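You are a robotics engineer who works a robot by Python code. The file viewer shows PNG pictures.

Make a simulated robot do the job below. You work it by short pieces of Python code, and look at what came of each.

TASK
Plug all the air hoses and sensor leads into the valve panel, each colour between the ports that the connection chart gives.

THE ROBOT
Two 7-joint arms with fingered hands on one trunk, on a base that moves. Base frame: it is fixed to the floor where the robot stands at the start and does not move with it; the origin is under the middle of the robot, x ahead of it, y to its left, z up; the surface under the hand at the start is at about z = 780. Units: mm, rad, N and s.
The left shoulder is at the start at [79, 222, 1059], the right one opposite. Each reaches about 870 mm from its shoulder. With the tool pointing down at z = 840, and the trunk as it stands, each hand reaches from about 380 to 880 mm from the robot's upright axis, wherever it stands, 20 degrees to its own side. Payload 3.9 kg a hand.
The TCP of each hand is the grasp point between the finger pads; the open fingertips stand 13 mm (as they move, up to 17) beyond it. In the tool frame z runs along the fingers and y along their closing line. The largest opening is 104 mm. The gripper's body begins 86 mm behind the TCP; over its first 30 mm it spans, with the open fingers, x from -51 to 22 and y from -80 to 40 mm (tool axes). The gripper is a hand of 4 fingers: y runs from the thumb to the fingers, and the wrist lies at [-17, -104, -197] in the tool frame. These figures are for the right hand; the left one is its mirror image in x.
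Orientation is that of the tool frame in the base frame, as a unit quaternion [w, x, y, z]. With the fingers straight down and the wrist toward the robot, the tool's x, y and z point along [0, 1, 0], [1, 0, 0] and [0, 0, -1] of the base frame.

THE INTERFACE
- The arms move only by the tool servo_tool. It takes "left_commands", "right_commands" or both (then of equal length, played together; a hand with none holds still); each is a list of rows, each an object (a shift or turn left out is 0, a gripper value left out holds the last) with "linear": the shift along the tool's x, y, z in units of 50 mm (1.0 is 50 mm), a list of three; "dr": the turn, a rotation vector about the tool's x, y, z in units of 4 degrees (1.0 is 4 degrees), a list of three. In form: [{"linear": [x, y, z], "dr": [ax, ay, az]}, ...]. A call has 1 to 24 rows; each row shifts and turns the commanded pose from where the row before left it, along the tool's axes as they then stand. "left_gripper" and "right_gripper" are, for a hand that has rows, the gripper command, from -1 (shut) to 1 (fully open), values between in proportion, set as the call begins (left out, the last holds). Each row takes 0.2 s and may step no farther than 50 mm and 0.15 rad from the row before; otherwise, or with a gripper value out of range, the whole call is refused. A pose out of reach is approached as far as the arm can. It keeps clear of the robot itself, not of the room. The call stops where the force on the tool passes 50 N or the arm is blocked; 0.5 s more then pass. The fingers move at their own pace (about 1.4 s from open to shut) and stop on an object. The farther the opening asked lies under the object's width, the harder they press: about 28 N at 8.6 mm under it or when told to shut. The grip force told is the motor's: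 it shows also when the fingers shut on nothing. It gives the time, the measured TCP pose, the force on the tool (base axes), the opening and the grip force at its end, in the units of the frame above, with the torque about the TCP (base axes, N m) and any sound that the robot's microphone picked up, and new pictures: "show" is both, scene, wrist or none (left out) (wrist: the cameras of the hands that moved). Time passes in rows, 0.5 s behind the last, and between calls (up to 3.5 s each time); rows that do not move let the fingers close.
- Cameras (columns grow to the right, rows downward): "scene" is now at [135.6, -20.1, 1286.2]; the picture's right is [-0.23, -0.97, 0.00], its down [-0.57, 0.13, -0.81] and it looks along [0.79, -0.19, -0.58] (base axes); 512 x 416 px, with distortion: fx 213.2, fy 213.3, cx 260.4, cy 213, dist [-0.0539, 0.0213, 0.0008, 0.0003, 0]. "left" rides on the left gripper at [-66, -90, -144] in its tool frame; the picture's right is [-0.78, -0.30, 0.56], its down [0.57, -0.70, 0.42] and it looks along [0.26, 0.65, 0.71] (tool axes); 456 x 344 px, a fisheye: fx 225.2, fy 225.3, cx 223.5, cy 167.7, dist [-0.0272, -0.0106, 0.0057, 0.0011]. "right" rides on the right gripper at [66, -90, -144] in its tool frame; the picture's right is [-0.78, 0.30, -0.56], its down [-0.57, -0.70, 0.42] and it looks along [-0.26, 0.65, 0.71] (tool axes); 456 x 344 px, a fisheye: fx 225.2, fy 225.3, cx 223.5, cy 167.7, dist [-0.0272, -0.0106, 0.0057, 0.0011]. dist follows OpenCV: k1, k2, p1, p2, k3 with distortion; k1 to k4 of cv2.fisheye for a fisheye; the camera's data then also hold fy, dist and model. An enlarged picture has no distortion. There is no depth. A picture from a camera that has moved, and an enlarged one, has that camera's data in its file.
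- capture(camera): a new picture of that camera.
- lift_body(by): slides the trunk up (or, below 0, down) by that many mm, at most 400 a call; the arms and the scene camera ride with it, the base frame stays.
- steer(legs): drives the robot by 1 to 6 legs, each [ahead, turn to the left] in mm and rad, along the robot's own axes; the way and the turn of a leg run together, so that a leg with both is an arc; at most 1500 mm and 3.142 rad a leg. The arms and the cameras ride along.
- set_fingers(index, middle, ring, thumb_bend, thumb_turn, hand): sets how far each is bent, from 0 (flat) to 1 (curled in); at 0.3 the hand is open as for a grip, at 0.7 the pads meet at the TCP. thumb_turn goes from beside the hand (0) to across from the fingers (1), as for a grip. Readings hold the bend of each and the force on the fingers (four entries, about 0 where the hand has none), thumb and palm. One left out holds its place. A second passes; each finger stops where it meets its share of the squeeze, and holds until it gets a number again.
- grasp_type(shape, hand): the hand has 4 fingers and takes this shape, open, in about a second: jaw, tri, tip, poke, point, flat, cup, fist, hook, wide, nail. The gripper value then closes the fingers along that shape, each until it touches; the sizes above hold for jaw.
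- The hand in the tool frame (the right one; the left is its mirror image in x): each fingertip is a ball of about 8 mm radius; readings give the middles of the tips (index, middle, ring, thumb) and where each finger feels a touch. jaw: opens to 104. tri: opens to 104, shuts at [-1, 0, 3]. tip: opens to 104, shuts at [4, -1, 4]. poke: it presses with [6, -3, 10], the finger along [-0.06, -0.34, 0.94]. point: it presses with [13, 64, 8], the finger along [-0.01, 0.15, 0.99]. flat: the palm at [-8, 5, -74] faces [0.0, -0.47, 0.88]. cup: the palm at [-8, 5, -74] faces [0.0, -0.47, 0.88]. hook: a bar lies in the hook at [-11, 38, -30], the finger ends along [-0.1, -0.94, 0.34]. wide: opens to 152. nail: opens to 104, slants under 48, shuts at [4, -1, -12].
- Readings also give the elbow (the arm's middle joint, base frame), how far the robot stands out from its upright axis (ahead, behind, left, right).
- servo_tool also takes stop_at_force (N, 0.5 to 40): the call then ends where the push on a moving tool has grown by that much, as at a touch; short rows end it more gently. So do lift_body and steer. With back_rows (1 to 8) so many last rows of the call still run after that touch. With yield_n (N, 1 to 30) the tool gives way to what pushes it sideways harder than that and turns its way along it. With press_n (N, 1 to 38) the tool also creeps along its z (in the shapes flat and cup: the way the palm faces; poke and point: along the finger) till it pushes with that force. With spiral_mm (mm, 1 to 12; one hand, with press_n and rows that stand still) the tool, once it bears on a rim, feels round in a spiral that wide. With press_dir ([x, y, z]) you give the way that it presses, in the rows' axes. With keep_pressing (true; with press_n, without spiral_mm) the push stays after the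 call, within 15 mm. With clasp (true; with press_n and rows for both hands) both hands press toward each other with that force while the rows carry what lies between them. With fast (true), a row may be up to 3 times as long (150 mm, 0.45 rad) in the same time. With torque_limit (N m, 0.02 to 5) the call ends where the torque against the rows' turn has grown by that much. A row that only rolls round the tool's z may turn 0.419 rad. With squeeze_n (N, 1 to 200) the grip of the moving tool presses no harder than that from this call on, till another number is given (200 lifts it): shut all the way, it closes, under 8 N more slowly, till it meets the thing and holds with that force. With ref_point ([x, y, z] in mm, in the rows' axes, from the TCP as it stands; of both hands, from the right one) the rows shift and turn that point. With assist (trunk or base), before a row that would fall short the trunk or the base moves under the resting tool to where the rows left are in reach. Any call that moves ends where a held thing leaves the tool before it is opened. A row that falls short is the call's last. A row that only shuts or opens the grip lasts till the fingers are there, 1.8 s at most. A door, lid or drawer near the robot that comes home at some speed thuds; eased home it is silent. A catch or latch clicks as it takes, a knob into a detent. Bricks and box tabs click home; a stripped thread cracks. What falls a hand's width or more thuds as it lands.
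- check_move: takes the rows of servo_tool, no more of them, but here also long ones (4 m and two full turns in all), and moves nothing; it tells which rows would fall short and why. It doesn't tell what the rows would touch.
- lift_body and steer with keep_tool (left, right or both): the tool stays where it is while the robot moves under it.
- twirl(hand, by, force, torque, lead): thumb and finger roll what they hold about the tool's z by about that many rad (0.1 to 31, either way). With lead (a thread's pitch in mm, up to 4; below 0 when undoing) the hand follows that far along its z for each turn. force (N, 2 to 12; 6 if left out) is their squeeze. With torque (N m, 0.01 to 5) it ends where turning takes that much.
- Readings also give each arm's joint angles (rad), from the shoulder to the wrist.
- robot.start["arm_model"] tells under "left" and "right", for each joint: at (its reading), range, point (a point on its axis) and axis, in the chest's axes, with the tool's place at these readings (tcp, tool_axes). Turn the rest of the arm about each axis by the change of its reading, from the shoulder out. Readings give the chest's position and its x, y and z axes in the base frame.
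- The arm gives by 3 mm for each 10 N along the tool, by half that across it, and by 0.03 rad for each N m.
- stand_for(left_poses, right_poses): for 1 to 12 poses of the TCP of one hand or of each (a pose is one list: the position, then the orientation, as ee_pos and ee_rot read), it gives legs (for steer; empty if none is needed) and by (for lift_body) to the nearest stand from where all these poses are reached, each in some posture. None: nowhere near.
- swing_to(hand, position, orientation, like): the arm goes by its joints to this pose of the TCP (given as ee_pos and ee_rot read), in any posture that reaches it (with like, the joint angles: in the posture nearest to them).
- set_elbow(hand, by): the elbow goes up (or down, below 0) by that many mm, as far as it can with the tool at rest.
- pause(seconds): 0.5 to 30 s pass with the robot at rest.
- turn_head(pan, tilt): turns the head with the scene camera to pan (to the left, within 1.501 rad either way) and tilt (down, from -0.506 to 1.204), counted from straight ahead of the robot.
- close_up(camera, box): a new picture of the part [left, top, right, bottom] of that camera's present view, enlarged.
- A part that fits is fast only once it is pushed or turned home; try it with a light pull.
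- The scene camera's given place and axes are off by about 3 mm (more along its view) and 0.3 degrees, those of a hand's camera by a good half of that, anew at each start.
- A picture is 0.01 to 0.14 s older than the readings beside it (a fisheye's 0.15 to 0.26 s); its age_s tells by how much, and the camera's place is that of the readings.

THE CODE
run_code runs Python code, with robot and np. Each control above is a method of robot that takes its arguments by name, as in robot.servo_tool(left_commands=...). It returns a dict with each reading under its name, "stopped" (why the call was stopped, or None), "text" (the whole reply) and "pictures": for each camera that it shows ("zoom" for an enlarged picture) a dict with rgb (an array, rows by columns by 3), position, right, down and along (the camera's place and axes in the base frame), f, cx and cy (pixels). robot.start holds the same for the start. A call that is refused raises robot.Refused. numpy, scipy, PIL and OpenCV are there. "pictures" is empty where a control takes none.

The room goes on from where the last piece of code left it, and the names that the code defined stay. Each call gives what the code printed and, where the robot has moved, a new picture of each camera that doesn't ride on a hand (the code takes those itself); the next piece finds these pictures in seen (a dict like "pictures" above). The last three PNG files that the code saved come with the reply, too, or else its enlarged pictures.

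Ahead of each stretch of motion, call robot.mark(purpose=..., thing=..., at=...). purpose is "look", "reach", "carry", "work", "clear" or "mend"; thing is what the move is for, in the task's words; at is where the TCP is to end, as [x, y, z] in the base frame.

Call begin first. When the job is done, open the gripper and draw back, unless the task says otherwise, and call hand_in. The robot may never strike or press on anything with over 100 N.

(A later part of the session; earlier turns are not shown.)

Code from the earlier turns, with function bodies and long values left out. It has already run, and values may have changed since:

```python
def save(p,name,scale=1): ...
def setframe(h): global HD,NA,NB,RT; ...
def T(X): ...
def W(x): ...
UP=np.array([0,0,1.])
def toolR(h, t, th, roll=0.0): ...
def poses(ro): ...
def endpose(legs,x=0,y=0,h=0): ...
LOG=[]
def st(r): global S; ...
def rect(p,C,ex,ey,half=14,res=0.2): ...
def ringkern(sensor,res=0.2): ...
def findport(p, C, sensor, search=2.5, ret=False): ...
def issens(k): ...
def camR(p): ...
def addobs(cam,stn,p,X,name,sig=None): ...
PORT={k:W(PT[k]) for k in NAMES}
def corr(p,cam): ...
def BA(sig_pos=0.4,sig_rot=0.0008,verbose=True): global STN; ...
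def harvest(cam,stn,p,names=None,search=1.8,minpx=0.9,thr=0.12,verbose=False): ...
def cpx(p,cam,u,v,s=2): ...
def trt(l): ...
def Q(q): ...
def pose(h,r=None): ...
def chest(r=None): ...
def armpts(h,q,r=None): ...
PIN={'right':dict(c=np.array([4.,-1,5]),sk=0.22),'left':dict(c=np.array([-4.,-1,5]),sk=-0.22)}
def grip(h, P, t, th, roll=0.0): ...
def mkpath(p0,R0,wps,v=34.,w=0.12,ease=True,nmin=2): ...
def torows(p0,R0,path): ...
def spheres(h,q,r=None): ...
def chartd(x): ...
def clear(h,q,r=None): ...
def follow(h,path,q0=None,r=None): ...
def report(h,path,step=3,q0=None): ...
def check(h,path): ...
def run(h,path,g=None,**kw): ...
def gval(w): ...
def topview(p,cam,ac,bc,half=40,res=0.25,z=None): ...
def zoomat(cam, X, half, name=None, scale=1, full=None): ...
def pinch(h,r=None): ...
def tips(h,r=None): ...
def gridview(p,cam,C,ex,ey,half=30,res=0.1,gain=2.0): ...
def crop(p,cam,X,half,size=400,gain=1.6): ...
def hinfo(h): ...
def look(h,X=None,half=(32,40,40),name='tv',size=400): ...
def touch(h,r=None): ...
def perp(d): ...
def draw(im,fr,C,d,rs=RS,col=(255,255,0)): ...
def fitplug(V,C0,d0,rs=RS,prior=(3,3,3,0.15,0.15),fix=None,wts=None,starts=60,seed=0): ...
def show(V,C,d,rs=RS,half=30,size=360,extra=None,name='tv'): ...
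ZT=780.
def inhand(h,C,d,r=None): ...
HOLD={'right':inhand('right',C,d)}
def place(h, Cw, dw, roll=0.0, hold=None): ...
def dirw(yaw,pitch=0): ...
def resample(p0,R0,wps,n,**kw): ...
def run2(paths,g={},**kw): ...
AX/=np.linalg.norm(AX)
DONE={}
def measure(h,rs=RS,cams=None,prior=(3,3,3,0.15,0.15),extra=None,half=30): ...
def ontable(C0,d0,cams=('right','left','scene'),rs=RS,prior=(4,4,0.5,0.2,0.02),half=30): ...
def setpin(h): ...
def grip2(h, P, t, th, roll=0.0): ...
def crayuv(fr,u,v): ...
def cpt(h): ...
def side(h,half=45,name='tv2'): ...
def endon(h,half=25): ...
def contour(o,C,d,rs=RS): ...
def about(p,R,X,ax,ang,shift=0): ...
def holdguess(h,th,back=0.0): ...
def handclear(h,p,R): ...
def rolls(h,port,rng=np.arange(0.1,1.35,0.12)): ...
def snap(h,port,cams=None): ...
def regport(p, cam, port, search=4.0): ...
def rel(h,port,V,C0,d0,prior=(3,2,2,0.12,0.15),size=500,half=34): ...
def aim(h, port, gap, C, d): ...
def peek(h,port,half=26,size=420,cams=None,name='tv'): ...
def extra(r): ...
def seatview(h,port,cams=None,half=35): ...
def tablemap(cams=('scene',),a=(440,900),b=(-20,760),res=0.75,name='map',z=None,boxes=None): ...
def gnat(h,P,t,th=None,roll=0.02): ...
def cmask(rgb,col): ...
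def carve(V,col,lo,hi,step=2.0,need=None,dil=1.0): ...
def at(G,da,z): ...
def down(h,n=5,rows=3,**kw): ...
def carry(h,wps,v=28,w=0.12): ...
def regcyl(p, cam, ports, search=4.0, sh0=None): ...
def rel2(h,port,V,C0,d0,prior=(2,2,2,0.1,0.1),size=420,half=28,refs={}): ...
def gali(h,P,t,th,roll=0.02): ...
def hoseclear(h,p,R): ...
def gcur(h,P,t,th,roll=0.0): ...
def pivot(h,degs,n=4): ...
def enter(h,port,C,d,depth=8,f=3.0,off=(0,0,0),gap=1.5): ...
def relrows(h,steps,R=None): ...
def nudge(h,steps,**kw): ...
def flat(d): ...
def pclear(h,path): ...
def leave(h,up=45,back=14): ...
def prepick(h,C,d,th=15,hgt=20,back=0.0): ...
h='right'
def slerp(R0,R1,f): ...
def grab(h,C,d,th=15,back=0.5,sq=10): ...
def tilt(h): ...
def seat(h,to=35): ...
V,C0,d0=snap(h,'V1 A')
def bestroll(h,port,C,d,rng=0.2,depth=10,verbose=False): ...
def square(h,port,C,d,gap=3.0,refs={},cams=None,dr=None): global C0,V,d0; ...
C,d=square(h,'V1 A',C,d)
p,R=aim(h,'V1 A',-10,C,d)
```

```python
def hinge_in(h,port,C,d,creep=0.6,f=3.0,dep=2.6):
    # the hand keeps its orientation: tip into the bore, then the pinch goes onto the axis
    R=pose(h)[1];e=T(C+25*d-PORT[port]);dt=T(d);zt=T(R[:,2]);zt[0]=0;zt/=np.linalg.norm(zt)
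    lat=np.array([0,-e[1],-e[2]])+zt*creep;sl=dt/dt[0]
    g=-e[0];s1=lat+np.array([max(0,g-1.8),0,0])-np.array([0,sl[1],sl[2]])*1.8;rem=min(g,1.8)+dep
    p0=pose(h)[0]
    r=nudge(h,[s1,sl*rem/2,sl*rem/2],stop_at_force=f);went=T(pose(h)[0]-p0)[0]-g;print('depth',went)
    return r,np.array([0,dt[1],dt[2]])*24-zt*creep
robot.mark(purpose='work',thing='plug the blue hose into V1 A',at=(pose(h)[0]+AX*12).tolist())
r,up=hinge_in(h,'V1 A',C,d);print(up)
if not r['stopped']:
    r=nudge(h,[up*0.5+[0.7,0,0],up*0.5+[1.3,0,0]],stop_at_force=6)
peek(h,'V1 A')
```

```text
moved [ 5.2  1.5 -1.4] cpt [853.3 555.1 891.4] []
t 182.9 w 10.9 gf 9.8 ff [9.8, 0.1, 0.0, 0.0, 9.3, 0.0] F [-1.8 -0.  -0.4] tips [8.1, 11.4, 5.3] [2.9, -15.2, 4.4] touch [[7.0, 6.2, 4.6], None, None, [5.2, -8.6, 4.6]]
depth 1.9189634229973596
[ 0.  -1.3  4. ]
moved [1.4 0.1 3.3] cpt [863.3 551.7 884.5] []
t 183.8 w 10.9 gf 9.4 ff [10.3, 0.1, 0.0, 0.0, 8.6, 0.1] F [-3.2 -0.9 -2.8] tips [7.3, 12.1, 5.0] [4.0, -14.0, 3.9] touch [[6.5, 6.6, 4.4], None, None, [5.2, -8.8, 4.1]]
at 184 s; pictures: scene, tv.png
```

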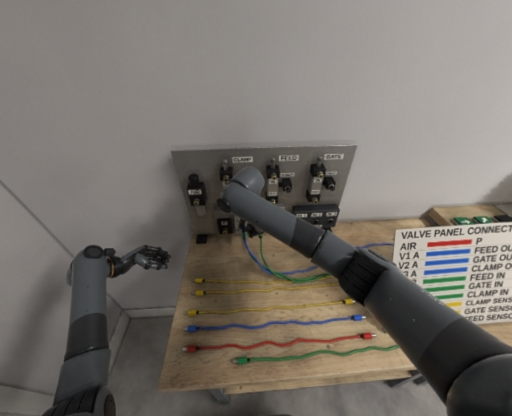

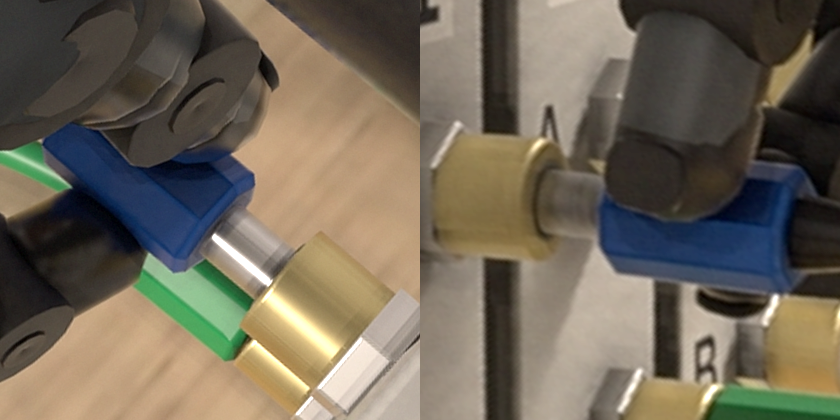

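```python
r=nudge(h,[(2.5,0.4,-0.6),(2.5,0.5,-0.2),(2.0,0.4,0.1)],squeeze_n=48,stop_at_force=8)
print(T(pinch(h)),S[h+'_bend']);seatview(h,'V1 A')
```

```text
moved [ 9.6 -1.9  4.6] cpt [871.4 550.6 899.9] []
t 185.4 w 3.9 gf 6.5 ff [6.9, 0.0, 0.1, 0.1, 6.2, 0.0] F [ 0.5 -2.4  3.9] tips [7.0, 7.1, 4.2] [7.4, -12.2, 2.7] touch [[6.6, 3.1, 7.3], None, None, [7.4, -7.5, 5.9]]
[872.6 549.9 898.9] [0.7, 1.0, 1.0, 0.68, 0.97]
at 185 s; pictures: scene, tv.png
```

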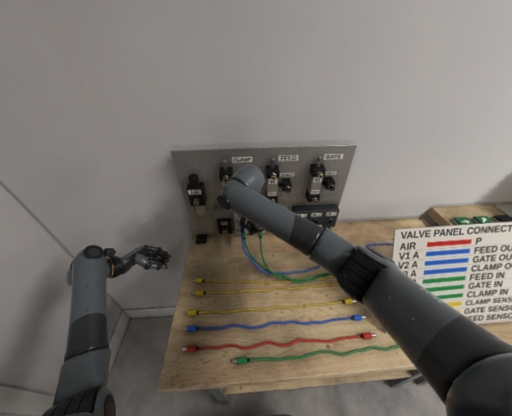

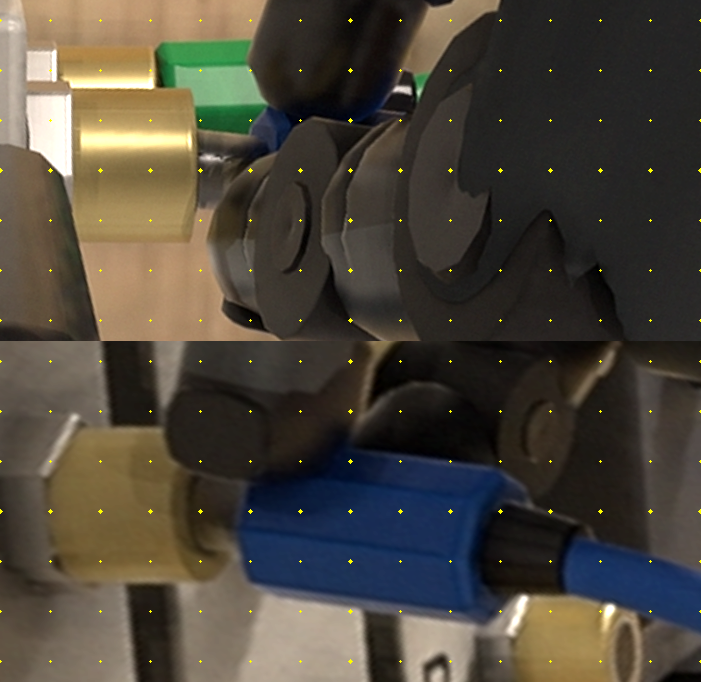

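```python
def behind(h,port,idx=0.615,thb=0.64,dz=-1.0,back=37.5):
    robot.mark(purpose='work',thing='push the plug home in '+port,at=(PORT[port]-AX*back).tolist())
    st(robot.set_fingers(hand=h,index=idx,thumb_bend=thb,thumb_turn=0.935));hinfo(h)
    p,R=pose(h);cl=np.array([8.6*(1 if h=='right' else -1),0.5,2.0]);cl[1]=(S[h+'_fingertips'][0][1]+S[h+'_fingertips'][3][1])/2
    dx=T(PORT[port]-(p+R@cl))+[-back,0,dz];print(dx)
    nudge(h,[dx*[0.3,0.2,0.2],dx*[0.45,0.45,0.45],dx*[0.25,0.35,0.35]])
behind(h,'V1 A',dz=-2)
print(T(pinch(h)));seatview(h,'V1 A')
```

```text
t 186.5 w 23.2 gf 0.0 ff [0.0, 0.0, 0.0, 0.0, 0.0, 0.0] F [0.3 0.1 0.2] tips [8.7, 20.4, 3.9] [8.3, -18.2, 3.0] touch None
[-28.2   3.   -6.2]
moved [-28.2   1.6  -4.7] cpt [827.5 559.4 888.3] []
t 187.6 w 23.0 gf 0.0 ff [0.0, 0.1, 0.0, 0.0, 0.0, 0.1] F [0.5 1.1 0.4] tips [9.5, 19.6, 3.6] [8.3, -18.2, 3.0] touch None
[845.1 553.1 889.4]
at 188 s; pictures: scene, tv.png
```

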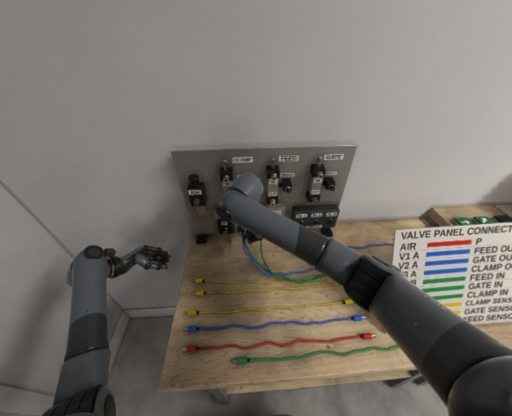

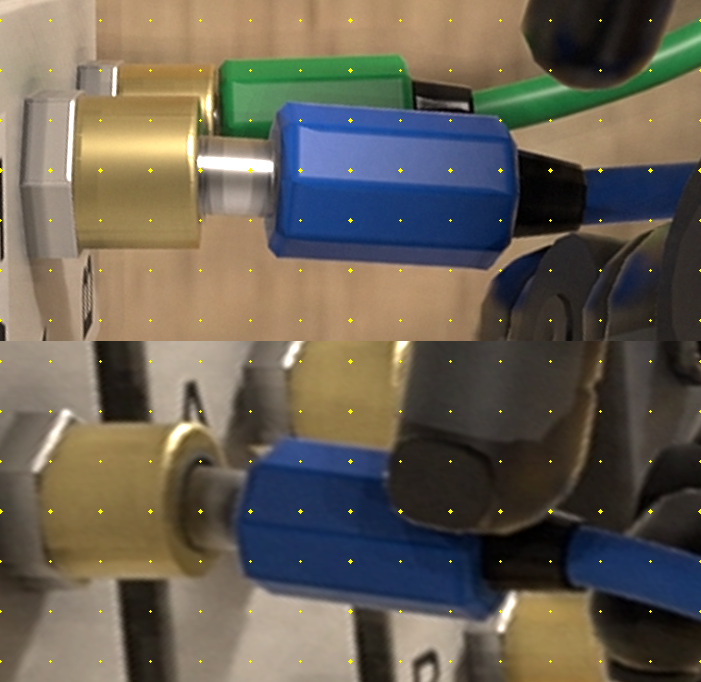

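```python
nudge(h,[(-4.5,1.0,-2.5)])
st(robot.set_fingers(hand=h,index=0.8,thumb_bend=0.8));hinfo(h);print(T(pinch(h)))
seatview(h,'V1 A')
```

```text
moved [-6.   1.1 -3.7] cpt [847.5 542.8 904.2] []
t 188.1 w 23.0 gf 0.0 ff [0.0, 0.0, 0.0, 0.1, 0.1, 0.0] F [0.5 0.7 0. ] tips [9.5, 19.6, 3.6] [8.3, -18.2, 3.0] touch None
t 189.4 w 4.5 gf 0.4 ff [0.1, 0.0, 0.1, 0.0, 2.0, 0.0] F [1.4 2.2 1.7] tips [7.9, 15.3, 2.1] [10.2, -3.1, 0.3] touch [None, None, None, [14.1, 2.0, 2.3]]
[838.6 550.3 886.2]
at 190 s; pictures: scene, tv.png
```

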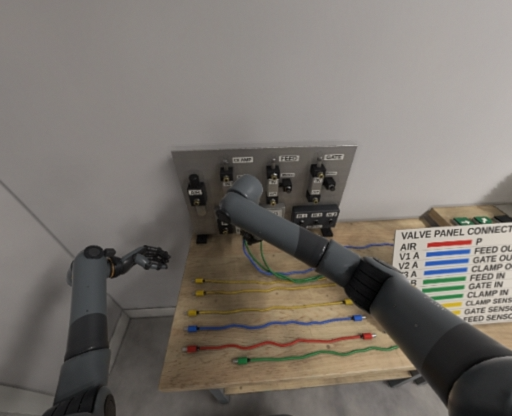

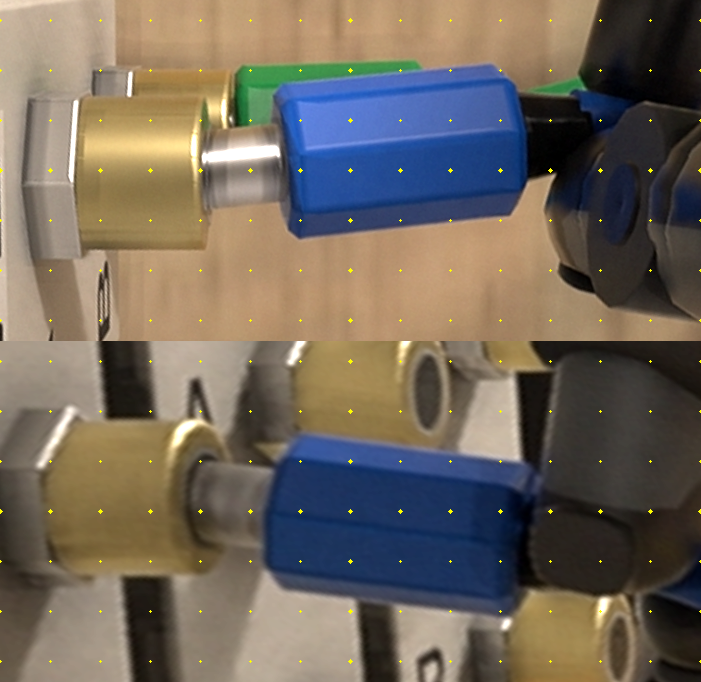

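```python
r=nudge(h,[(1,2.5,2.2),(2.5,1.2,1.0),(4,0.3,0.3),(4,0,0),(4,0,0),(3,0,0)],stop_at_force=24)
print(T(pinch(h)));seatview(h,'V1 A')
```

```text
moved [7.8 5.3 0.8] cpt [837.5 549.2 886.3] []
t 191.8 w 2.3 gf 10.7 ff [8.1, 0.1, 0.0, 0.0, 12.4, 0.1] F [-23.4   2.1  -1.3] tips [9.2, 21.9, 1.3] [7.3, 5.0, -4.3] touch [[10.2, 17.2, -0.1], None, None, [10.3, 9.9, -2.5]]
[843.6 548.5 884.7]
at 192 s; pictures: scene, tv.png
```

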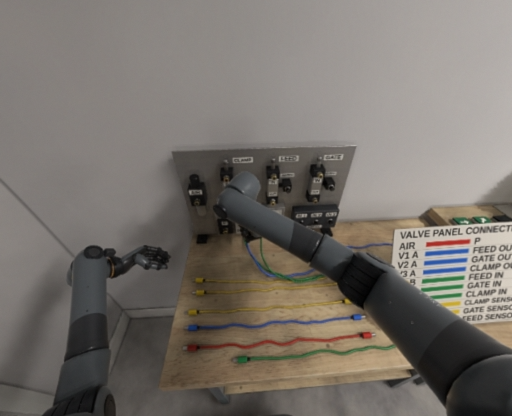

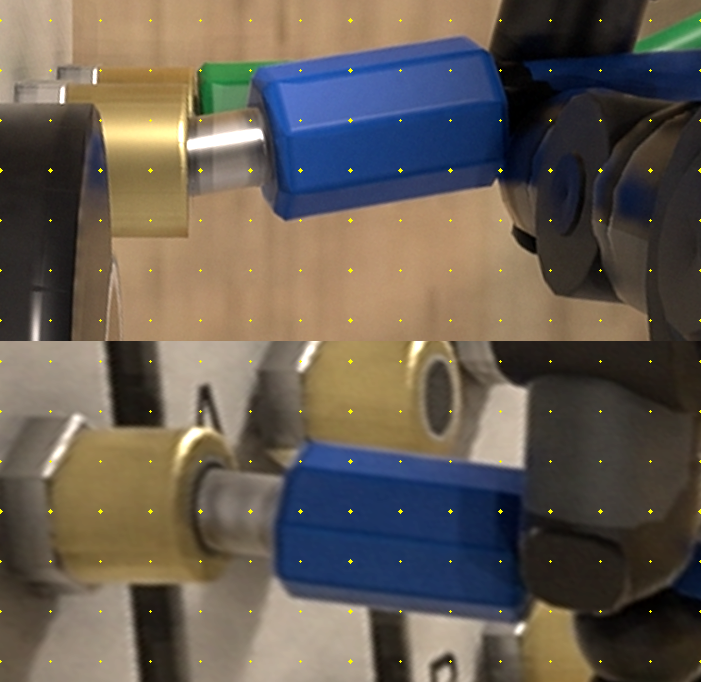

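```python
for L in LOG:
    if L.get('right_shape')=='fingers':
        ft=L['right_fingertips'];print(L['time'],L['right_bend'],ft[0],ft[3],[L['right_finger forces'][i] for i in (0,4)])
```

```text
24.2 [0.69, 1.0, 1.0, 0.66, 1.0] [8.0, 9.0, 4.6] [2.5, -12.6, 1.7] [11.3, 10.4]
25.2 [0.71, 1.0, 1.0, 0.67, 0.96] [7.2, 4.6, 2.6] [9.1, -8.1, 0.2] [0.0, 0.0]
26.7 [0.62, 1.0, 1.0, 0.6, 0.95] [7.9, 18.0, 4.4] [9.4, -22.9, 2.9] [0.0, 0.0]
27.6 [0.63, 1.0, 1.0, 0.62, 0.95] [8.2, 16.4, 4.1] [9.7, -18.2, 2.4] [0.0, 0.0]
29.4 [0.63, 1.0, 1.0, 0.62, 0.95] [8.2, 16.4, 4.1] [9.7, -18.2, 2.4] [0.1, 0.1]
30.1 [0.63, 1.0, 1.0, 0.62, 0.94] [8.2, 16.4, 4.1] [10.0, -19.1, 3.4] [0.0, 0.0]
31.4 [0.63, 1.0, 1.0, 0.61, 0.95] [8.2, 16.4, 4.1] [7.2, -19.9, 2.7] [0.0, 13.5]
32.9 [0.64, 1.0, 1.0, 0.6, 0.95] [8.1, 16.5, 3.7] [8.9, -17.2, 0.4] [3.3, 0.1]
34.2 [0.65, 1.0, 1.0, 0.65, 0.97] [8.0, 15.7, 3.3] [8.1, -11.1, 1.7] [9.8, 6.5]
35.4 [0.64, 1.0, 1.0, 0.65, 0.96] [8.0, 15.8, 4.1] [8.1, -11.1, 1.7] [6.1, 5.8]
36.8 [0.64, 1.0, 1.0, 0.66, 0.97] [8.4, 16.8, 3.9] [8.0, -10.6, 2.3] [5.2, 5.1]
40.1 [0.64, 1.0, 1.0, 0.66, 0.97] [8.4, 16.8, 3.9] [8.0, -10.6, 2.3] [5.2, 4.8]
68.8 [0.68, 1.0, 1.0, 0.67, 0.93] [8.0, 11.3, 3.8] [11.5, -12.3, 2.9] [5.7, 5.7]
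74.3 [0.68, 1.0, 1.0, 0.67, 0.93] [8.0, 11.3, 3.8] [11.5, -12.3, 2.9] [6.6, 6.4]
75.6 [0.68, 1.0, 1.0, 0.67, 0.93] [8.0, 11.3, 3.8] [11.5, -12.3, 2.9] [6.6, 6.5]
77.4 [0.68, 1.0, 1.0, 0.67, 0.94] [8.3, 9.8, 3.8] [11.1, -12.3, 2.6] [6.2, 6.3]
78.1 [0.68, 1.0, 1.0, 0.67, 0.96] [7.9, 10.0, 4.4] [9.3, -12.5, 3.0] [7.6, 7.6]
79.0 [0.66, 1.0, 1.0, 0.68, 0.95] [8.6, 11.4, 4.9] [8.5, -10.7, 3.2] [12.7, 15.4]
80.2 [0.66, 1.0, 1.0, 0.68, 0.98] [8.6, 11.4, 4.9] [6.2, -10.2, 3.3] [13.2, 16.3]
81.9 [0.68, 1.0, 1.0, 0.68, 1.0] [7.9, 11.1, 3.7] [4.0, -9.6, 2.7] [11.2, 15.0]
82.5 [0.68, 1.0, 1.0, 0.68, 1.0] [7.9, 11.1, 3.7] [4.0, -9.6, 2.7] [11.7, 15.2]
83.7 [0.62, 1.0, 1.0, 0.59, 0.95] [8.3, 18.2, 3.8] [9.3, -22.1, 3.5] [0.0, 0.1]
85.1 [0.62, 1.0, 1.0, 0.59, 0.95] [8.3, 18.2, 3.8] [9.3, -22.1, 3.5] [0.1, 0.0]
86.1 [0.65, 1.0, 1.0, 0.68, 0.97] [8.5, 14.7, 2.6] [8.0, -10.1, 3.8] [14.9, 18.9]
88.4 [0.65, 1.0, 1.0, 0.68, 1.0] [8.5, 14.7, 2.6] [3.2, -9.7, 2.2] [16.4, 20.5]
89.5 [0.65, 1.0, 1.0, 0.68, 0.99] [7.4, 16.2, 2.9] [5.1, -9.0, 1.9] [15.2, 17.6]
90.4 [0.64, 1.0, 1.0, 0.68, 0.99] [7.4, 16.2, 2.9] [5.1, -9.0, 1.9] [14.9, 17.1]
91.1 [0.64, 1.0, 1.0, 0.68, 0.99] [7.4, 16.2, 2.9] [5.1, -9.0, 1.9] [14.8, 17.9]
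92.3 [0.62, 1.0, 1.0, 0.63, 0.94] [8.3, 16.9, 3.7] [10.5, -19.5, 4.0] [0.0, 0.1]
93.4 [0.62, 1.0, 1.0, 0.64, 0.94] [8.3, 16.9, 3.7] [10.5, -19.5, 4.0] [0.0, 0.0]
94.5 [0.68, 1.0, 1.0, 0.71, 0.95] [7.8, 12.7, 2.6] [11.1, -5.1, 0.9] [2.1, 3.6]
95.2 [0.67, 1.0, 1.0, 0.71, 0.95] [8.1, 13.8, 2.4] [10.9, -2.7, 0.6] [3.3, 3.3]
96.1 [0.68, 1.0, 1.0, 0.71, 0.95] [7.7, 13.6, 2.3] [11.5, -4.9, 1.1] [2.7, 2.7]
97.6 [0.68, 1.0, 1.0, 0.69, 0.96] [7.5, 12.5, 1.5] [9.0, -5.9, 0.9] [4.1, 4.7]
99.1 [0.69, 1.0, 1.0, 0.69, 0.97] [7.5, 12.5, 1.5] [8.0, -5.2, 1.0] [8.3, 6.8]
100.8 [0.7, 1.0, 1.0, 0.72, 0.97] [7.9, 12.1, 1.8] [9.5, -4.6, 1.0] [24.1, 12.7]
113.5 [0.66, 1.0, 1.0, 0.68, 0.95] [8.0, 10.7, 5.4] [9.5, -14.6, 4.1] [9.3, 8.8]
121.5 [0.67, 1.0, 1.0, 0.68, 0.94] [8.0, 10.7, 5.4] [11.2, -15.1, 3.8] [9.2, 9.6]
123.2 [0.67, 1.0, 1.0, 0.68, 0.94] [8.0, 10.7, 5.4] [11.2, -15.1, 3.8] [9.3, 9.4]
125.2 [0.67, 1.0, 1.0, 0.68, 0.97] [8.0, 10.7, 5.4] [7.3, -15.0, 4.7] [8.8, 9.0]
125.9 [0.67, 1.0, 1.0, 0.68, 0.96] [8.0, 10.7, 5.4] [7.7, -15.1, 4.0] [8.6, 8.9]
128.5 [0.71, 1.0, 1.0, 0.69, 0.96] [6.7, 4.6, 2.1] [9.0, -7.9, 1.6] [0.1, 0.0]
129.5 [0.64, 1.0, 1.0, 0.6, 0.95] [6.8, 14.6, 3.5] [7.9, -27.1, 3.1] [0.1, 0.0]
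132.5 [0.64, 1.0, 1.0, 0.59, 0.95] [6.8, 14.6, 3.5] [7.9, -27.1, 3.1] [0.0, 0.0]
134.0 [0.64, 1.0, 1.0, 0.59, 0.95] [6.8, 14.6, 3.5] [7.9, -27.1, 3.1] [0.0, 0.1]
135.3 [0.64, 1.0, 1.0, 0.58, 0.94] [6.8, 14.6, 3.5] [9.4, -27.0, 3.0] [0.0, 5.1]
136.6 [0.74, 1.0, 1.0, 0.68, 0.97] [7.0, -0.2, -2.4] [4.4, -23.4, 5.1] [4.5, 12.7]
146.0 [0.67, 1.0, 1.0, 0.65, 0.97] [7.3, 10.7, 5.1] [6.2, -14.4, 3.1] [16.8, 13.5]
150.3 [0.66, 1.0, 1.0, 0.65, 0.96] [8.3, 11.7, 4.9] [8.7, -12.7, 2.1] [12.1, 12.2]
151.6 [0.66, 1.0, 1.0, 0.65, 0.96] [8.3, 11.7, 4.9] [8.7, -12.7, 2.1] [12.1, 12.2]
153.3 [0.66, 1.0, 1.0, 0.65, 0.96] [8.3, 11.7, 4.9] [8.7, -12.7, 2.1] [12.0, 12.4]
154.3 [0.66, 1.0, 1.0, 0.65, 0.97] [8.3, 11.7, 4.9] [7.3, -14.2, 2.1] [12.8, 12.6]
155.0 [0.66, 1.0, 1.0, 0.66, 0.95] [8.3, 11.7, 4.9] [10.1, -13.6, 2.5] [12.9, 11.5]
156.2 [0.63, 1.0, 1.0, 0.68, 0.96] [8.1, 15.0, 5.0] [9.1, -10.2, 2.7] [12.3, 12.5]
157.3 [0.64, 1.0, 1.0, 0.68, 0.96] [8.1, 13.7, 5.6] [9.1, -10.2, 2.7] [12.2, 12.2]
157.8 [0.64, 1.0, 1.0, 0.68, 0.95] [8.1, 13.7, 5.6] [9.4, -10.0, 3.1] [11.8, 11.5]
158.7 [0.6, 1.0, 1.0, 0.64, 0.96] [9.4, 20.8, 4.2] [8.2, -17.6, 3.7] [0.0, 0.1]
159.8 [0.6, 1.0, 1.0, 0.64, 0.96] [9.4, 20.8, 4.2] [8.2, -17.6, 3.7] [0.1, 0.0]
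160.6 [0.67, 1.0, 1.0, 0.73, 0.96] [7.6, 13.5, 2.9] [9.0, -4.7, 0.7] [0.0, 0.1]
162.1 [0.66, 1.0, 1.0, 0.7, 0.97] [8.2, 15.7, 2.6] [9.2, -3.5, 0.9] [3.1, 3.4]
162.6 [0.66, 1.0, 1.0, 0.7, 0.96] [8.2, 15.7, 2.6] [9.2, -3.5, 0.9] [0.8, 0.7]
172.4 [0.66, 1.0, 1.0, 0.67, 1.0] [8.1, 11.4, 5.3] [2.8, -14.2, 3.9] [9.6, 9.7]
176.4 [0.66, 1.0, 1.0, 0.67, 1.0] [8.1, 11.4, 5.3] [3.7, -15.3, 4.5] [10.0, 9.4]
181.5 [0.66, 1.0, 1.0, 0.67, 1.0] [8.1, 11.4, 5.3] [3.9, -15.0, 3.8] [9.6, 9.6]
182.9 [0.66, 1.0, 1.0, 0.67, 1.0] [8.1, 11.4, 5.3] [2.9, -15.2, 4.4] [9.8, 9.3]
183.8 [0.66, 1.0, 1.0, 0.68, 1.0] [7.3, 12.1, 5.0] [4.0, -14.0, 3.9] [10.3, 8.6]
185.4 [0.7, 1.0, 1.0, 0.68, 0.97] [7.0, 7.1, 4.2] [7.4, -12.2, 2.7] [6.9, 6.2]
186.5 [0.61, 1.0, 1.0, 0.62, 0.95] [8.7, 20.4, 3.9] [8.3, -18.2, 3.0] [0.0, 0.0]
187.6 [0.61, 1.0, 1.0, 0.62, 0.95] [9.5, 19.6, 3.6] [8.3, -18.2, 3.0] [0.0, 0.0]
188.1 [0.61, 1.0, 1.0, 0.62, 0.95] [9.5, 19.6, 3.6] [8.3, -18.2, 3.0] [0.0, 0.1]
189.4 [0.65, 1.0, 1.0, 0.7, 0.96] [7.9, 15.3, 2.1] [10.2, -3.1, 0.3] [0.1, 2.0]
191.8 [0.62, 1.0, 1.0, 0.73, 1.0] [9.2, 21.9, 1.3] [7.3, 5.0, -4.3] [8.1, 12.4]
at 192 s; pictures: none, as the robot has not moved
```

```python
robot.mark(purpose='mend',thing='straighten the blue plug in V1 A',at=(pose(h)[0]-W([3,3,2])).tolist())
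def axerr(h,port,y=1.5):
    p,R=pose(h);return T(PORT[port]-(p+R@np.array([8.6*(1 if h=='right' else -1),y,2.0])))
print(axerr(h,'V1 A'))
nudge(h,[(-6,-1.5,-0.5),(-4,-1.5,-0.5)])
st(robot.set_fingers(hand=h,thumb_bend=0.705));hinfo(h)
st(robot.set_fingers(hand=h,index=0.685));hinfo(h)
print(axerr(h,'V1 A'),T(pinch(h)));seatview(h,'V1 A')
```

```text
[35.1 -6.1  1.8]
moved [-2.5 -0.5 -0.2] cpt [833.7 559.5 885.9] []
t 192.6 w 1.1 gf 5.3 ff [3.1, 0.0, 0.0, 0.0, 8.3, 0.0] F [-7.2  5.9  0.5] tips [8.8, 20.1, 1.4] [8.3, 5.4, -3.9] touch [[12.8, 15.7, -0.3], None, None, [10.1, 9.7, -1.6]]
t 193.9 w 4.6 gf 3.2 ff [0.9, 0.0, 0.0, 0.0, 5.1, 0.1] F [-0.5  3.9  2.4] tips [9.1, 23.7, 1.8] [2.8, 5.7, -3.3] touch [[8.9, 16.4, 0.6], None, None, [7.4, 9.8, -2.1]]
t 195.3 w 3.4 gf 4.3 ff [4.0, 0.1, 0.0, 0.0, 5.0, 0.0] F [-3.5  0.6  0. ] tips [7.6, 15.2, 5.2] [6.2, -1.0, -2.1] touch [[9.9, 10.9, 2.2], None, None, [9.4, 3.7, -0.4]]
[35.1 -0.1  3.7] [844.2 549.5 883.9]
at 196 s; pictures: scene, tv.png
```

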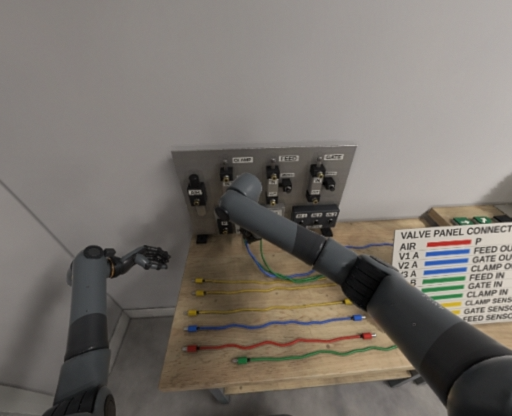

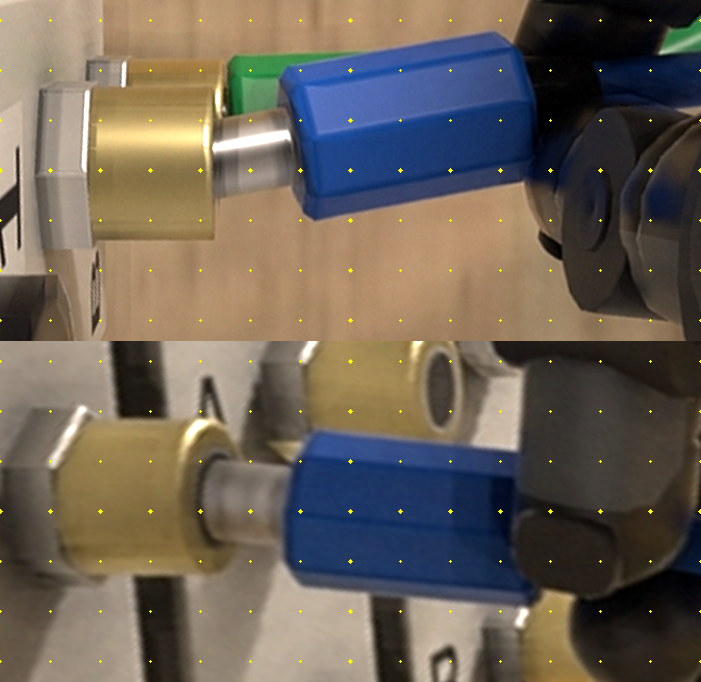

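```python
nudge(h,[(-0.5,2.5,1.5),(0,2.5,1.5)])
print(axerr(h,'V1 A'),T(pinch(h)));seatview(h,'V1 A')
```

```text
moved [-1.5  5.1  3.6] cpt [837.3 555.1 892.1] []
t 196.4 w 2.8 gf 5.3 ff [5.0, 0.1, 0.0, 0.0, 5.6, 0.0] F [-6.1 -0.3 -1.1] tips [7.6, 15.2, 5.2] [7.4, -1.5, -0.6] touch [[9.5, 12.1, 1.2], None, None, [11.0, 3.9, -1.0]]
[36.6 -5.2  0.1] [843.5 555.1 887.1]
at 196 s; pictures: scene, tv.png
```

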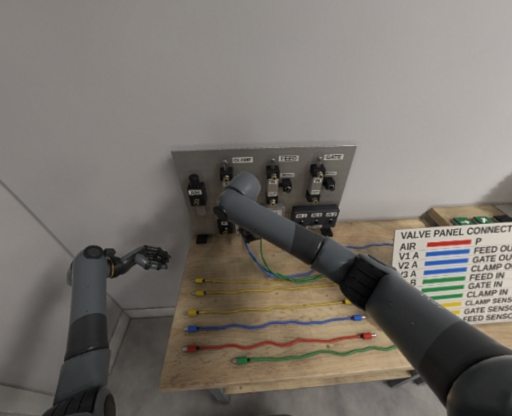

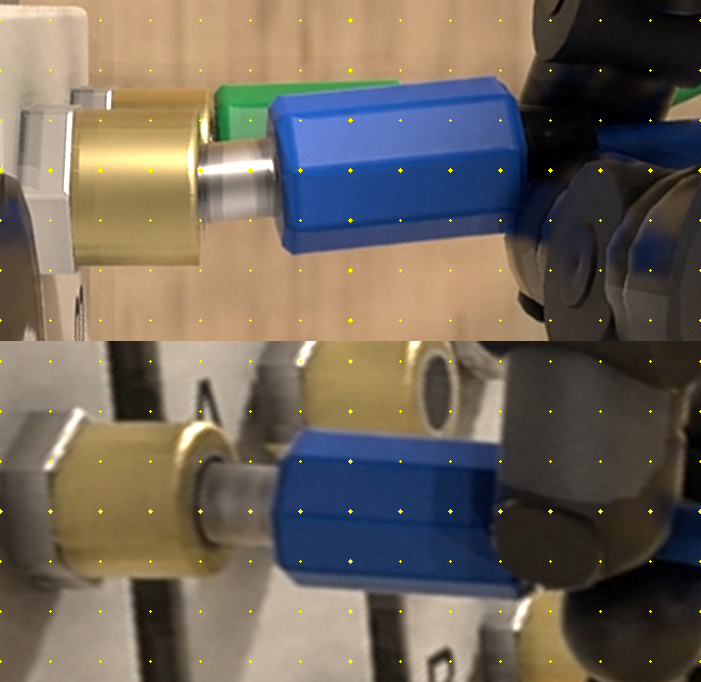

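```python
robot.mark(purpose='work',thing='push the blue plug home in V1 A',at=(pose(h)[0]+W([8,4,1])).tolist())
r=nudge(h,[(0,2.5,0.7),(1,1.8,0.6),(3,0,0),(3,0,0),(3,0,0),(3,0,0)],stop_at_force=18)
print(axerr(h,'V1 A'),T(pinch(h)));seatview(h,'V1 A')
```

```text
moved [7.1 5.6 1.6] cpt [843.5 559.9 890.7] []
t 198.1 w 2.8 gf 8.8 ff [8.4, 0.0, 0.1, 0.1, 8.5, 0.1] F [-16.8   1.4  -0.4] tips [7.6, 15.2, 5.2] [6.7, -1.6, -1.5] touch [[10.0, 12.9, 0.0], None, None, [12.3, 2.5, -0.7]]
[ 29.5 -10.9  -1.4] [850.2 560.6 889. ]
at 198 s; pictures: scene, tv.png
```

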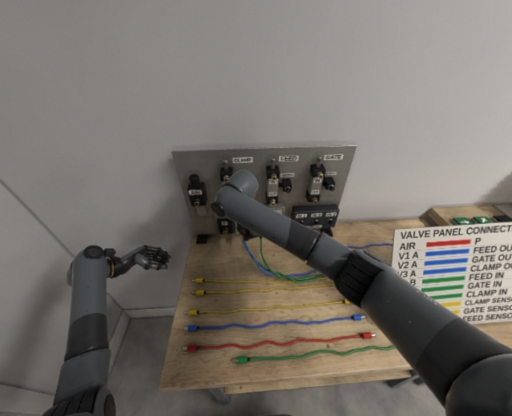

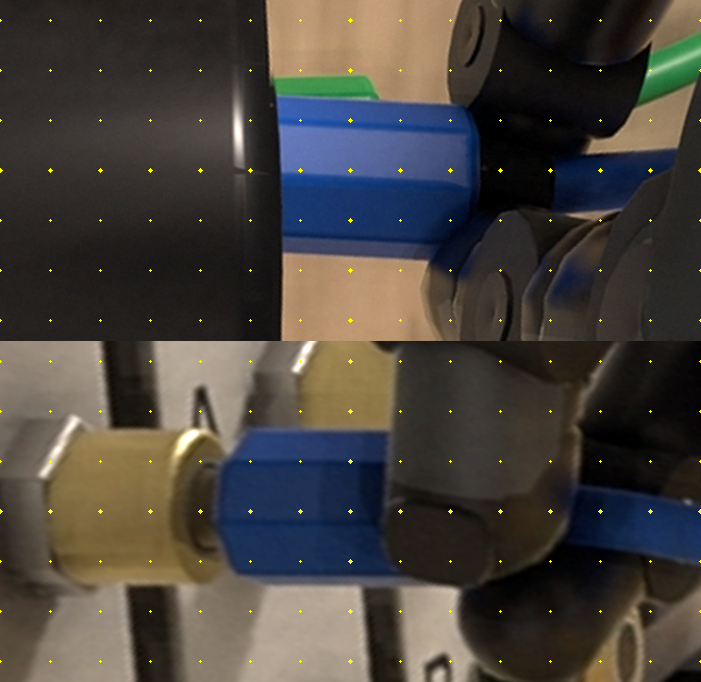

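```python
r=nudge(h,[(1.5,-1.2,0),(2.5,-0.6,0),(2,0,0)],stop_at_force=12)
print(axerr(h,'V1 A'),T(pinch(h)));seatview(h,'V1 A')
```

```text
moved [ 7.7 -1.6 -2.4] cpt [852.1 553.7 883.7] ['heard: snap']
t 199.2 w 4.2 gf 8.8 ff [14.0, 0.1, 0.0, 0.0, 3.8, 0.1] F [-15.    1.9  -3.7] tips [7.9, 14.4, 4.6] [6.1, -2.1, -1.0] touch [[10.6, 13.3, 1.3], None, None, [10.8, 2.4, -1.0]]
[21.8 -9.2  1. ] [857.8 559.5 887. ]
at 199 s; pictures: scene, tv.png
```

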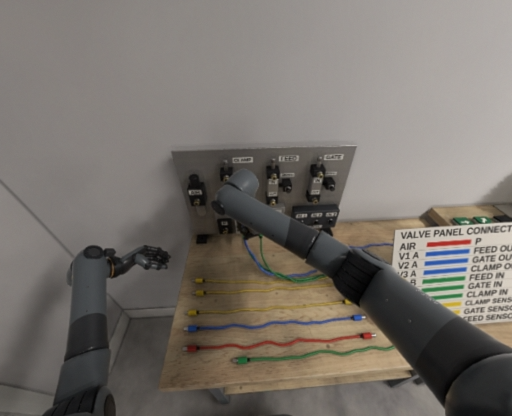

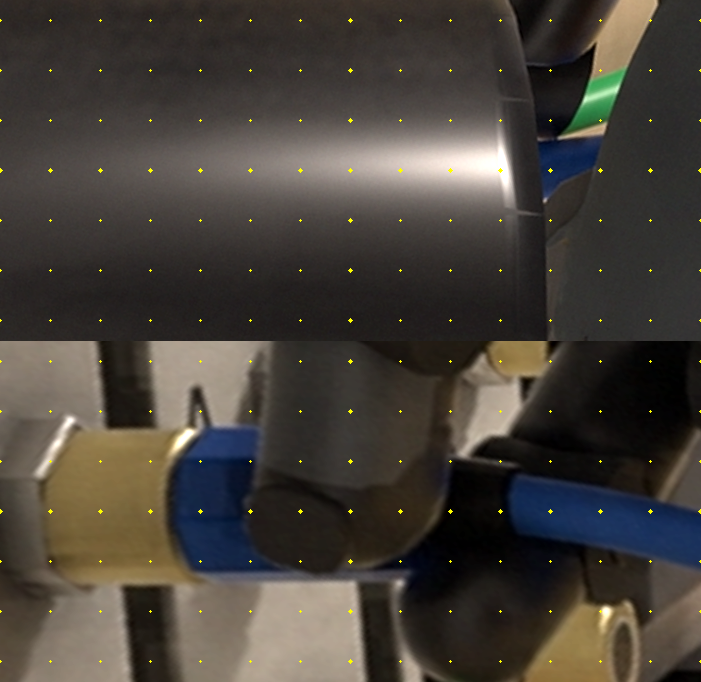

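```python
DONE['V1 A']='b2'
tablemap(['scene'],(600,900),(20,640),0.6)
z=zoomat('left',W([810,250,790]),110);save(z,'tv',1)
```

```text
at 199 s; pictures: map.png, tv.png
```

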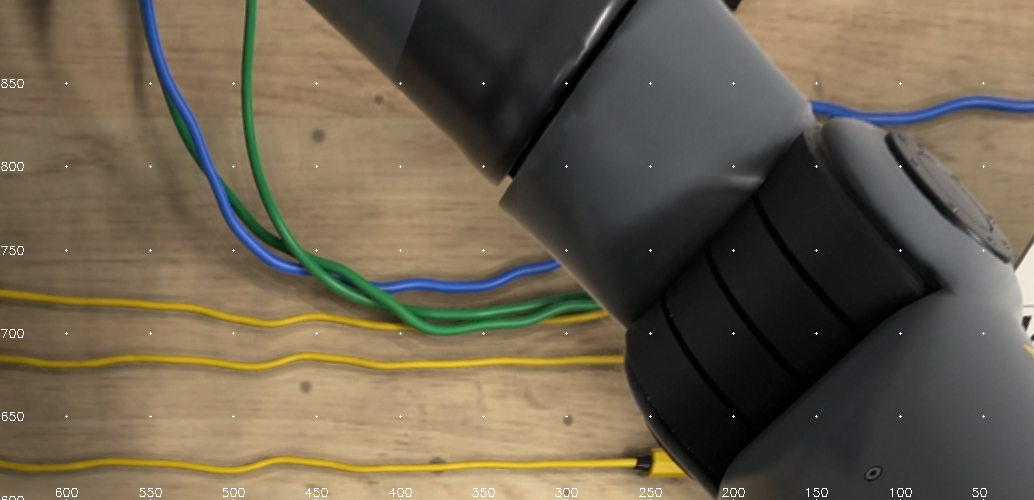

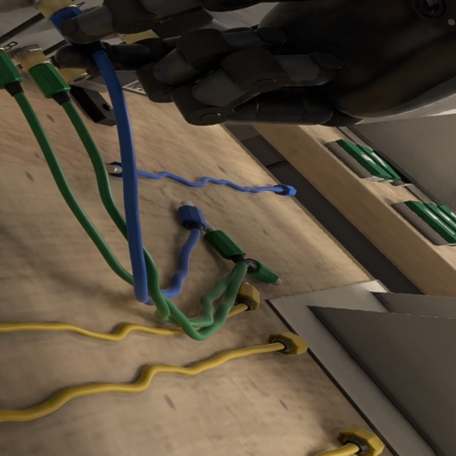

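```python
Cb=W([836,284,ZT+7.5]);db=dirw(90)
pg,Rg=prepick(h,Cb,db,th=10)
for ro in (-0.1,0.02,0.1):
    x=gnat(h,W([836,284,789]),db,np.radians(10),ro);print(ro,handclear(h,*x),T(x[0]+x[1]@[-17,-104,-197]))
p0,R0=pose(h);lv=leave(h)
wps=lv+[(W([790,430,935]),slerp(R0,Rg,0.55)),(W([812,300,880]),Rg),(pg+UP*22-NA*3,Rg),(pg,Rg)]
pa=mkpath(p0,R0,wps);print(len(pa),pclear(h,pa));f=report(h,pa,2);print(S['right_joint angles'],T(S['right_elbow']))
```

```text
-0.1 (13.6, 'IN 2/1') [704.1 260.3 970.8]
0.02 (7.4, 'IN 2/1') [726.8 260.3 985.3]
0.1 (5.0, 'IN 2/1') [742.8 260.3 993.4]
21 ((3.8, 'IN 2/1'), 19)
0 [843. 558. 903.] [ 1.02  0.23 -0.83  1.27  0.81 -1.74  2.81] e0.0 {'chart': (130, 'fore'), 'table': 110, 'panel': -23, 'elb': array([ 534.,  312., 1067.])}
2 [824. 529. 930.] [ 0.96  0.32 -0.78  1.47  0.82 -1.85  2.82] e0.0 {'chart': (109, 'fore'), 'table': 137, 'panel': -4, 'elb': array([ 527.,  280., 1060.])}
4 [810. 503. 933.] [ 0.92  0.42 -0.8   1.61  0.81 -1.86  2.7 ] e0.0 {'chart': (96, 'fore'), 'table': 141, 'panel': 15, 'elb': array([ 518.,  250., 1056.])}
6 [799. 479. 934.] [ 0.89  0.53 -0.84  1.73  0.78 -1.83  2.5 ] e0.0 {'chart': (92, 'fore'), 'table': 144, 'panel': 37, 'elb': array([ 509.,  218., 1060.])}
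8 [792. 453. 935.] [ 0.86  0.66 -0.89  1.84  0.74 -1.76  2.28] e0.0 {'chart': (99, 'fore'), 'table': 148, 'panel': 57, 'elb': array([ 498.,  184., 1069.])}
10 [790. 423. 935.] [ 0.84  0.78 -0.91  1.92  0.71 -1.65  2.06] e0.0 {'chart': (108, 'fore'), 'table': 151, 'panel': 53, 'elb': array([ 483.,  153., 1080.])}
12 [793. 384. 927.] [ 0.79  0.93 -0.93  1.97  0.67 -1.48  1.81] e0.0 {'chart': (103, 'fore'), 'table': 147, 'panel': 45, 'elb': array([ 460.,  120., 1093.])}
14 [800. 342. 909.] [ 0.73  1.05 -0.95  1.97  0.64 -1.26  1.56] e0.0 {'chart': (86, 'fore'), 'table': 134, 'panel': 37, 'elb': array([ 435.,   93., 1105.])}
16 [810. 306. 886.] [ 0.69  1.11 -0.97  1.91  0.62 -1.08  1.39] e0.0 {'chart': (61, 'fore'), 'table': 112, 'panel': 27, 'elb': array([ 419.,   81., 1109.])}
18 [830. 281. 841.] [ 0.67  1.06 -1.01  1.75  0.6  -0.95  1.34] e0.0 {'chart': (30, 'fore'), 'table': 68, 'panel': 7, 'elb': array([ 422.,   89., 1094.])}
20 [836. 279. 810.] [ 0.66  1.   -1.03  1.65  0.55 -0.89  1.34] e0.0 {'chart': (24, 'fore'), 'table': 36, 'panel': 1, 'elb': array([ 425.,   99., 1079.])}
min chart (24, 'fore') table 36 panel -23 maxerr 0.0
[1.044, 0.192, -0.85, 1.187, 0.805, -1.698, 2.791] [ 532.7  318.9 1073.4]
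at 199 s; pictures: none, as the robot has not moved
```

```python
Cb,db=ontable(W([578,707,ZT+7.5]),dirw(90),cams=('scene',))
pg,Rg=prepick(h,Cb,db)
p0,R0=pose(h);lv=leave(h)
wps=lv+[(W([730,600,935]),slerp(R0,Rg,0.5)),(pg+UP*45+NA*12,Rg),(pg,Rg)]
pa=mkpath(p0,R0,wps);print(len(pa),pclear(h,pa));f=report(h,pa,3);print(check(h,pa))
HOLD[h]=(np.array([5,-1,6.]),np.array([0.95,-0.05,0.3])/np.linalg.norm([0.95,-0.05,0.3]));PIN[h]['sk']=0.1
rolls(h,'V2 A',np.arange(0.4,1.7,0.1))
```

```text
plug [577.6 707.4 787.5] yaw 88.9 pitch -0.0 [0.8] ['scene']
19 ((20.1, 'V1 A/0'), 0)
0 [843. 557. 903.] [ 1.02  0.23 -0.83  1.27  0.81 -1.75  2.81] e0.0 {'chart': (129, 'fore'), 'table': 110, 'panel': -23, 'elb': array([ 533.,  312., 1067.])}
3 [807. 547. 932.] [ 0.95  0.31 -0.82  1.53  0.8  -1.87  2.81] e0.0 {'chart': (110, 'fore'), 'table': 139, 'panel': 17, 'elb': array([ 525.,  282., 1056.])}
6 [766. 574. 935.] [ 0.96  0.36 -0.96  1.72  0.73 -1.86  2.64] e0.0 {'chart': (105, 'fore'), 'table': 145, 'panel': 77, 'elb': array([ 523.,  271., 1057.])}
9 [718. 608. 934.] [ 0.99  0.38 -1.12  1.87  0.65 -1.83  2.47] e0.0 {'chart': (103, 'fore'), 'table': 148, 'panel': 126, 'elb': array([ 526.,  269., 1063.])}
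12 [653. 662. 910.] [ 1.05  0.32 -1.35  1.95  0.52 -1.77  2.34] e0.0 {'chart': (115, 'fore'), 'table': 130, 'panel': 185, 'elb': array([ 532.,  291., 1067.])}
15 [596. 701. 864.] [ 1.07  0.22 -1.56  1.92  0.4  -1.7   2.3 ] e0.0 {'chart': (137, 'fore'), 'table': 88, 'panel': 241, 'elb': array([ 530.,  322., 1061.])}
18 [577. 703. 809.] [ 1.02  0.18 -1.68  1.84  0.32 -1.62  2.36] e0.0 {'chart': (141, 'fore'), 'table': 33, 'panel': 260, 'elb': array([ 518.,  326., 1043.])}
min chart (103, 'fore') table 33 panel -23 maxerr 0.0
every row is in reach
0.4 [ 888.  509. 1082.] (9.9, 'V3 A/0')
0.5 [ 888.  489. 1083.] (4.5, 'box450/11')
0.6 [ 887.  470. 1081.] (-8.5, 'box450/11')
0.7 [ 887.  451. 1078.] (-17.0, 'FEED IN/11')
0.8 [ 887.  433. 1073.] (-8.3, 'box450/11')
0.9 [ 887.  415. 1066.] (1.8, 'box450/11')
1.0 [ 887.  398. 1057.] (0.4, 'box402/11')
1.1 [ 887.  382. 1047.] (-4.9, 'box402/11')
1.2 [ 887.  367. 1035.] (6.6, 'box402/11')
1.3 [ 887.  353. 1021.] (12.5, 'box306/11')
1.4 [ 887.  341. 1007.] (1.1, 'box306/11')
1.5 [887. 330. 991.] (-6.7, 'box306/11')
1.6 [887. 321. 974.] (-11.5, 'GATE OUT/11')
at 199 s; pictures: scene, tv.png
```

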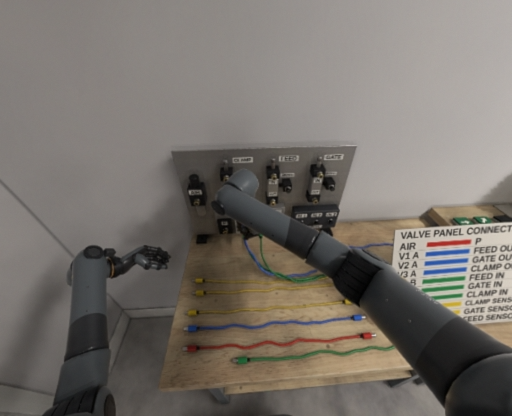

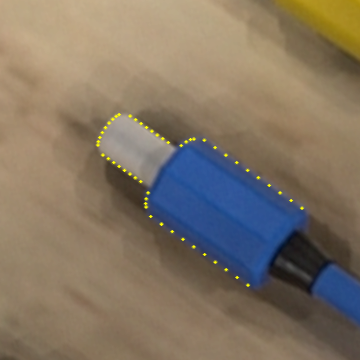

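```python
def go_pick(h,via,pg,Rg,thing,unload=0,width=23,lv=True,up=45):
    if unload:
        robot.mark(purpose='clear',thing='plugged hose',at=(pose(h)[0]-AX*unload).tolist());nudge(h,[(-unload,0,0)])
    robot.mark(purpose='reach',thing=thing,at=pg.tolist())
    p0,R0=pose(h);pa=([(p0,R0)] if lv else [])+mkpath(p0,R0,(leave(h,up) if lv else [])+via+[(pg,Rg)])
    run(h,pa,g=gval(width),squeeze_n=11);hinfo(h)
go_pick(h,wps[2:-1],pg,Rg,'blue hose, left plug',unload=11)
Cb,db=ontable(Cb,db,cams=('right',),prior=(4,4,0.3,0.2,0.01))
```

```text
moved [-4.8 -1.3  0.6] cpt [848.3 560.8 888.1] []
t 199.9 w 0.8 gf 5.3 ff [3.8, 0.0, 0.0, 0.0, 6.6, 0.0] F [-4.6  1.8 -3.2] tips [7.7, 12.1, 4.6] [7.4, -2.7, -0.2] touch [[8.7, 11.0, -3.2], None, None, [13.7, 1.1, 0.7]]
t 205.0 right at [575.6 701.6 809.9] err [-1.6 -1.   0.7] rot 0.006 F [-0.1 -0.3  0.4] w 23.1 gf 0.1
t 205.0 w 23.1 gf 0.1 ff [0.0, 0.1, 0.1, 0.0, 0.1, 0.0] F [-0.1 -0.3  0.4] tips [8.2, 18.7, 4.9] [1.1, -19.9, 2.7] touch None
plug [577.8 710.1 787.5] yaw 89.0 pitch -0.0 [0.8] ['right']
at 205 s; pictures: scene, tv.png
```

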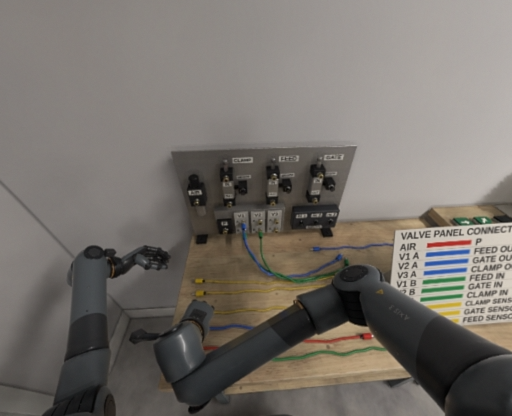

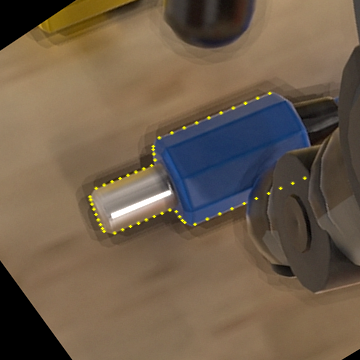

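```python
tablemap(['scene'],(600,900),(20,640),0.6)
HOLD[h]=(np.array([6,-1,6.]),np.array([0.93,0,0.37])/np.linalg.norm([0.93,0,0.37]));PIN[h]['sk']=0.0
X=T(PORT['V2 A'])
cw=[((600,680,835),65,0.15),((720,560,895),25,0.7),((805,500,893),5,1.15),((X[0]-37,X[1],X[2]),0,1.28)]
pa=mkpath(*place(h,W([578,710,792]),dirw(75),0),[place(h,W(x),dirw(y),r_) for x,y,r_ in cw],v=30)
print(len(pa),pclear(h,pa));f=report(h,pa,3)
```

```text
17 ((23.3, 'V2 B/0'), 16)
0 [582. 694. 809.] [ 0.98  0.27 -1.72  1.89  0.18 -1.54  2.46] e0.0 {'chart': (121, 'fore'), 'table': 31, 'panel': 255, 'elb': array([ 517.,  299., 1040.])}
3 [619. 647. 858.] [ 0.93  0.42 -1.46  2.04  0.42 -1.63  2.5 ] e0.0 {'chart': (98, 'fore'), 'table': 73, 'panel': 219, 'elb': array([ 513.,  254., 1045.])}
6 [666. 598. 886.] [ 0.84  0.54 -1.21  2.07  0.61 -1.63  2.59] e0.0 {'chart': (93, 'fore'), 'table': 94, 'panel': 177, 'elb': array([ 497.,  214., 1042.])}
9 [716. 553. 897.] [ 0.74  0.63 -0.99  2.03  0.77 -1.55  2.65] e0.0 {'chart': (103, 'fore'), 'table': 98, 'panel': 127, 'elb': array([ 476.,  185., 1037.])}
12 [763. 512. 895.] [ 0.61  0.68 -0.79  1.94  0.91 -1.36  2.67] e0.0 {'chart': (111, 'fore'), 'table': 88, 'panel': 76, 'elb': array([ 447.,  164., 1024.])}
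15 [826. 491. 892.] [ 0.57  0.62 -0.65  1.74  1.03 -1.16  2.64] e0.0 {'chart': (87, 'fore'), 'table': 77, 'panel': 27, 'elb': array([ 441.,  173., 1011.])}
16 [837. 490. 891.] [ 0.57  0.6  -0.64  1.69  1.05 -1.13  2.62] e0.0 {'chart': (84, 'fore'), 'table': 76, 'panel': 19, 'elb': array([ 444.,  178., 1010.])}
min chart (84, 'fore') table 31 panel 19 maxerr 0.0
at 205 s; pictures: map.png
```

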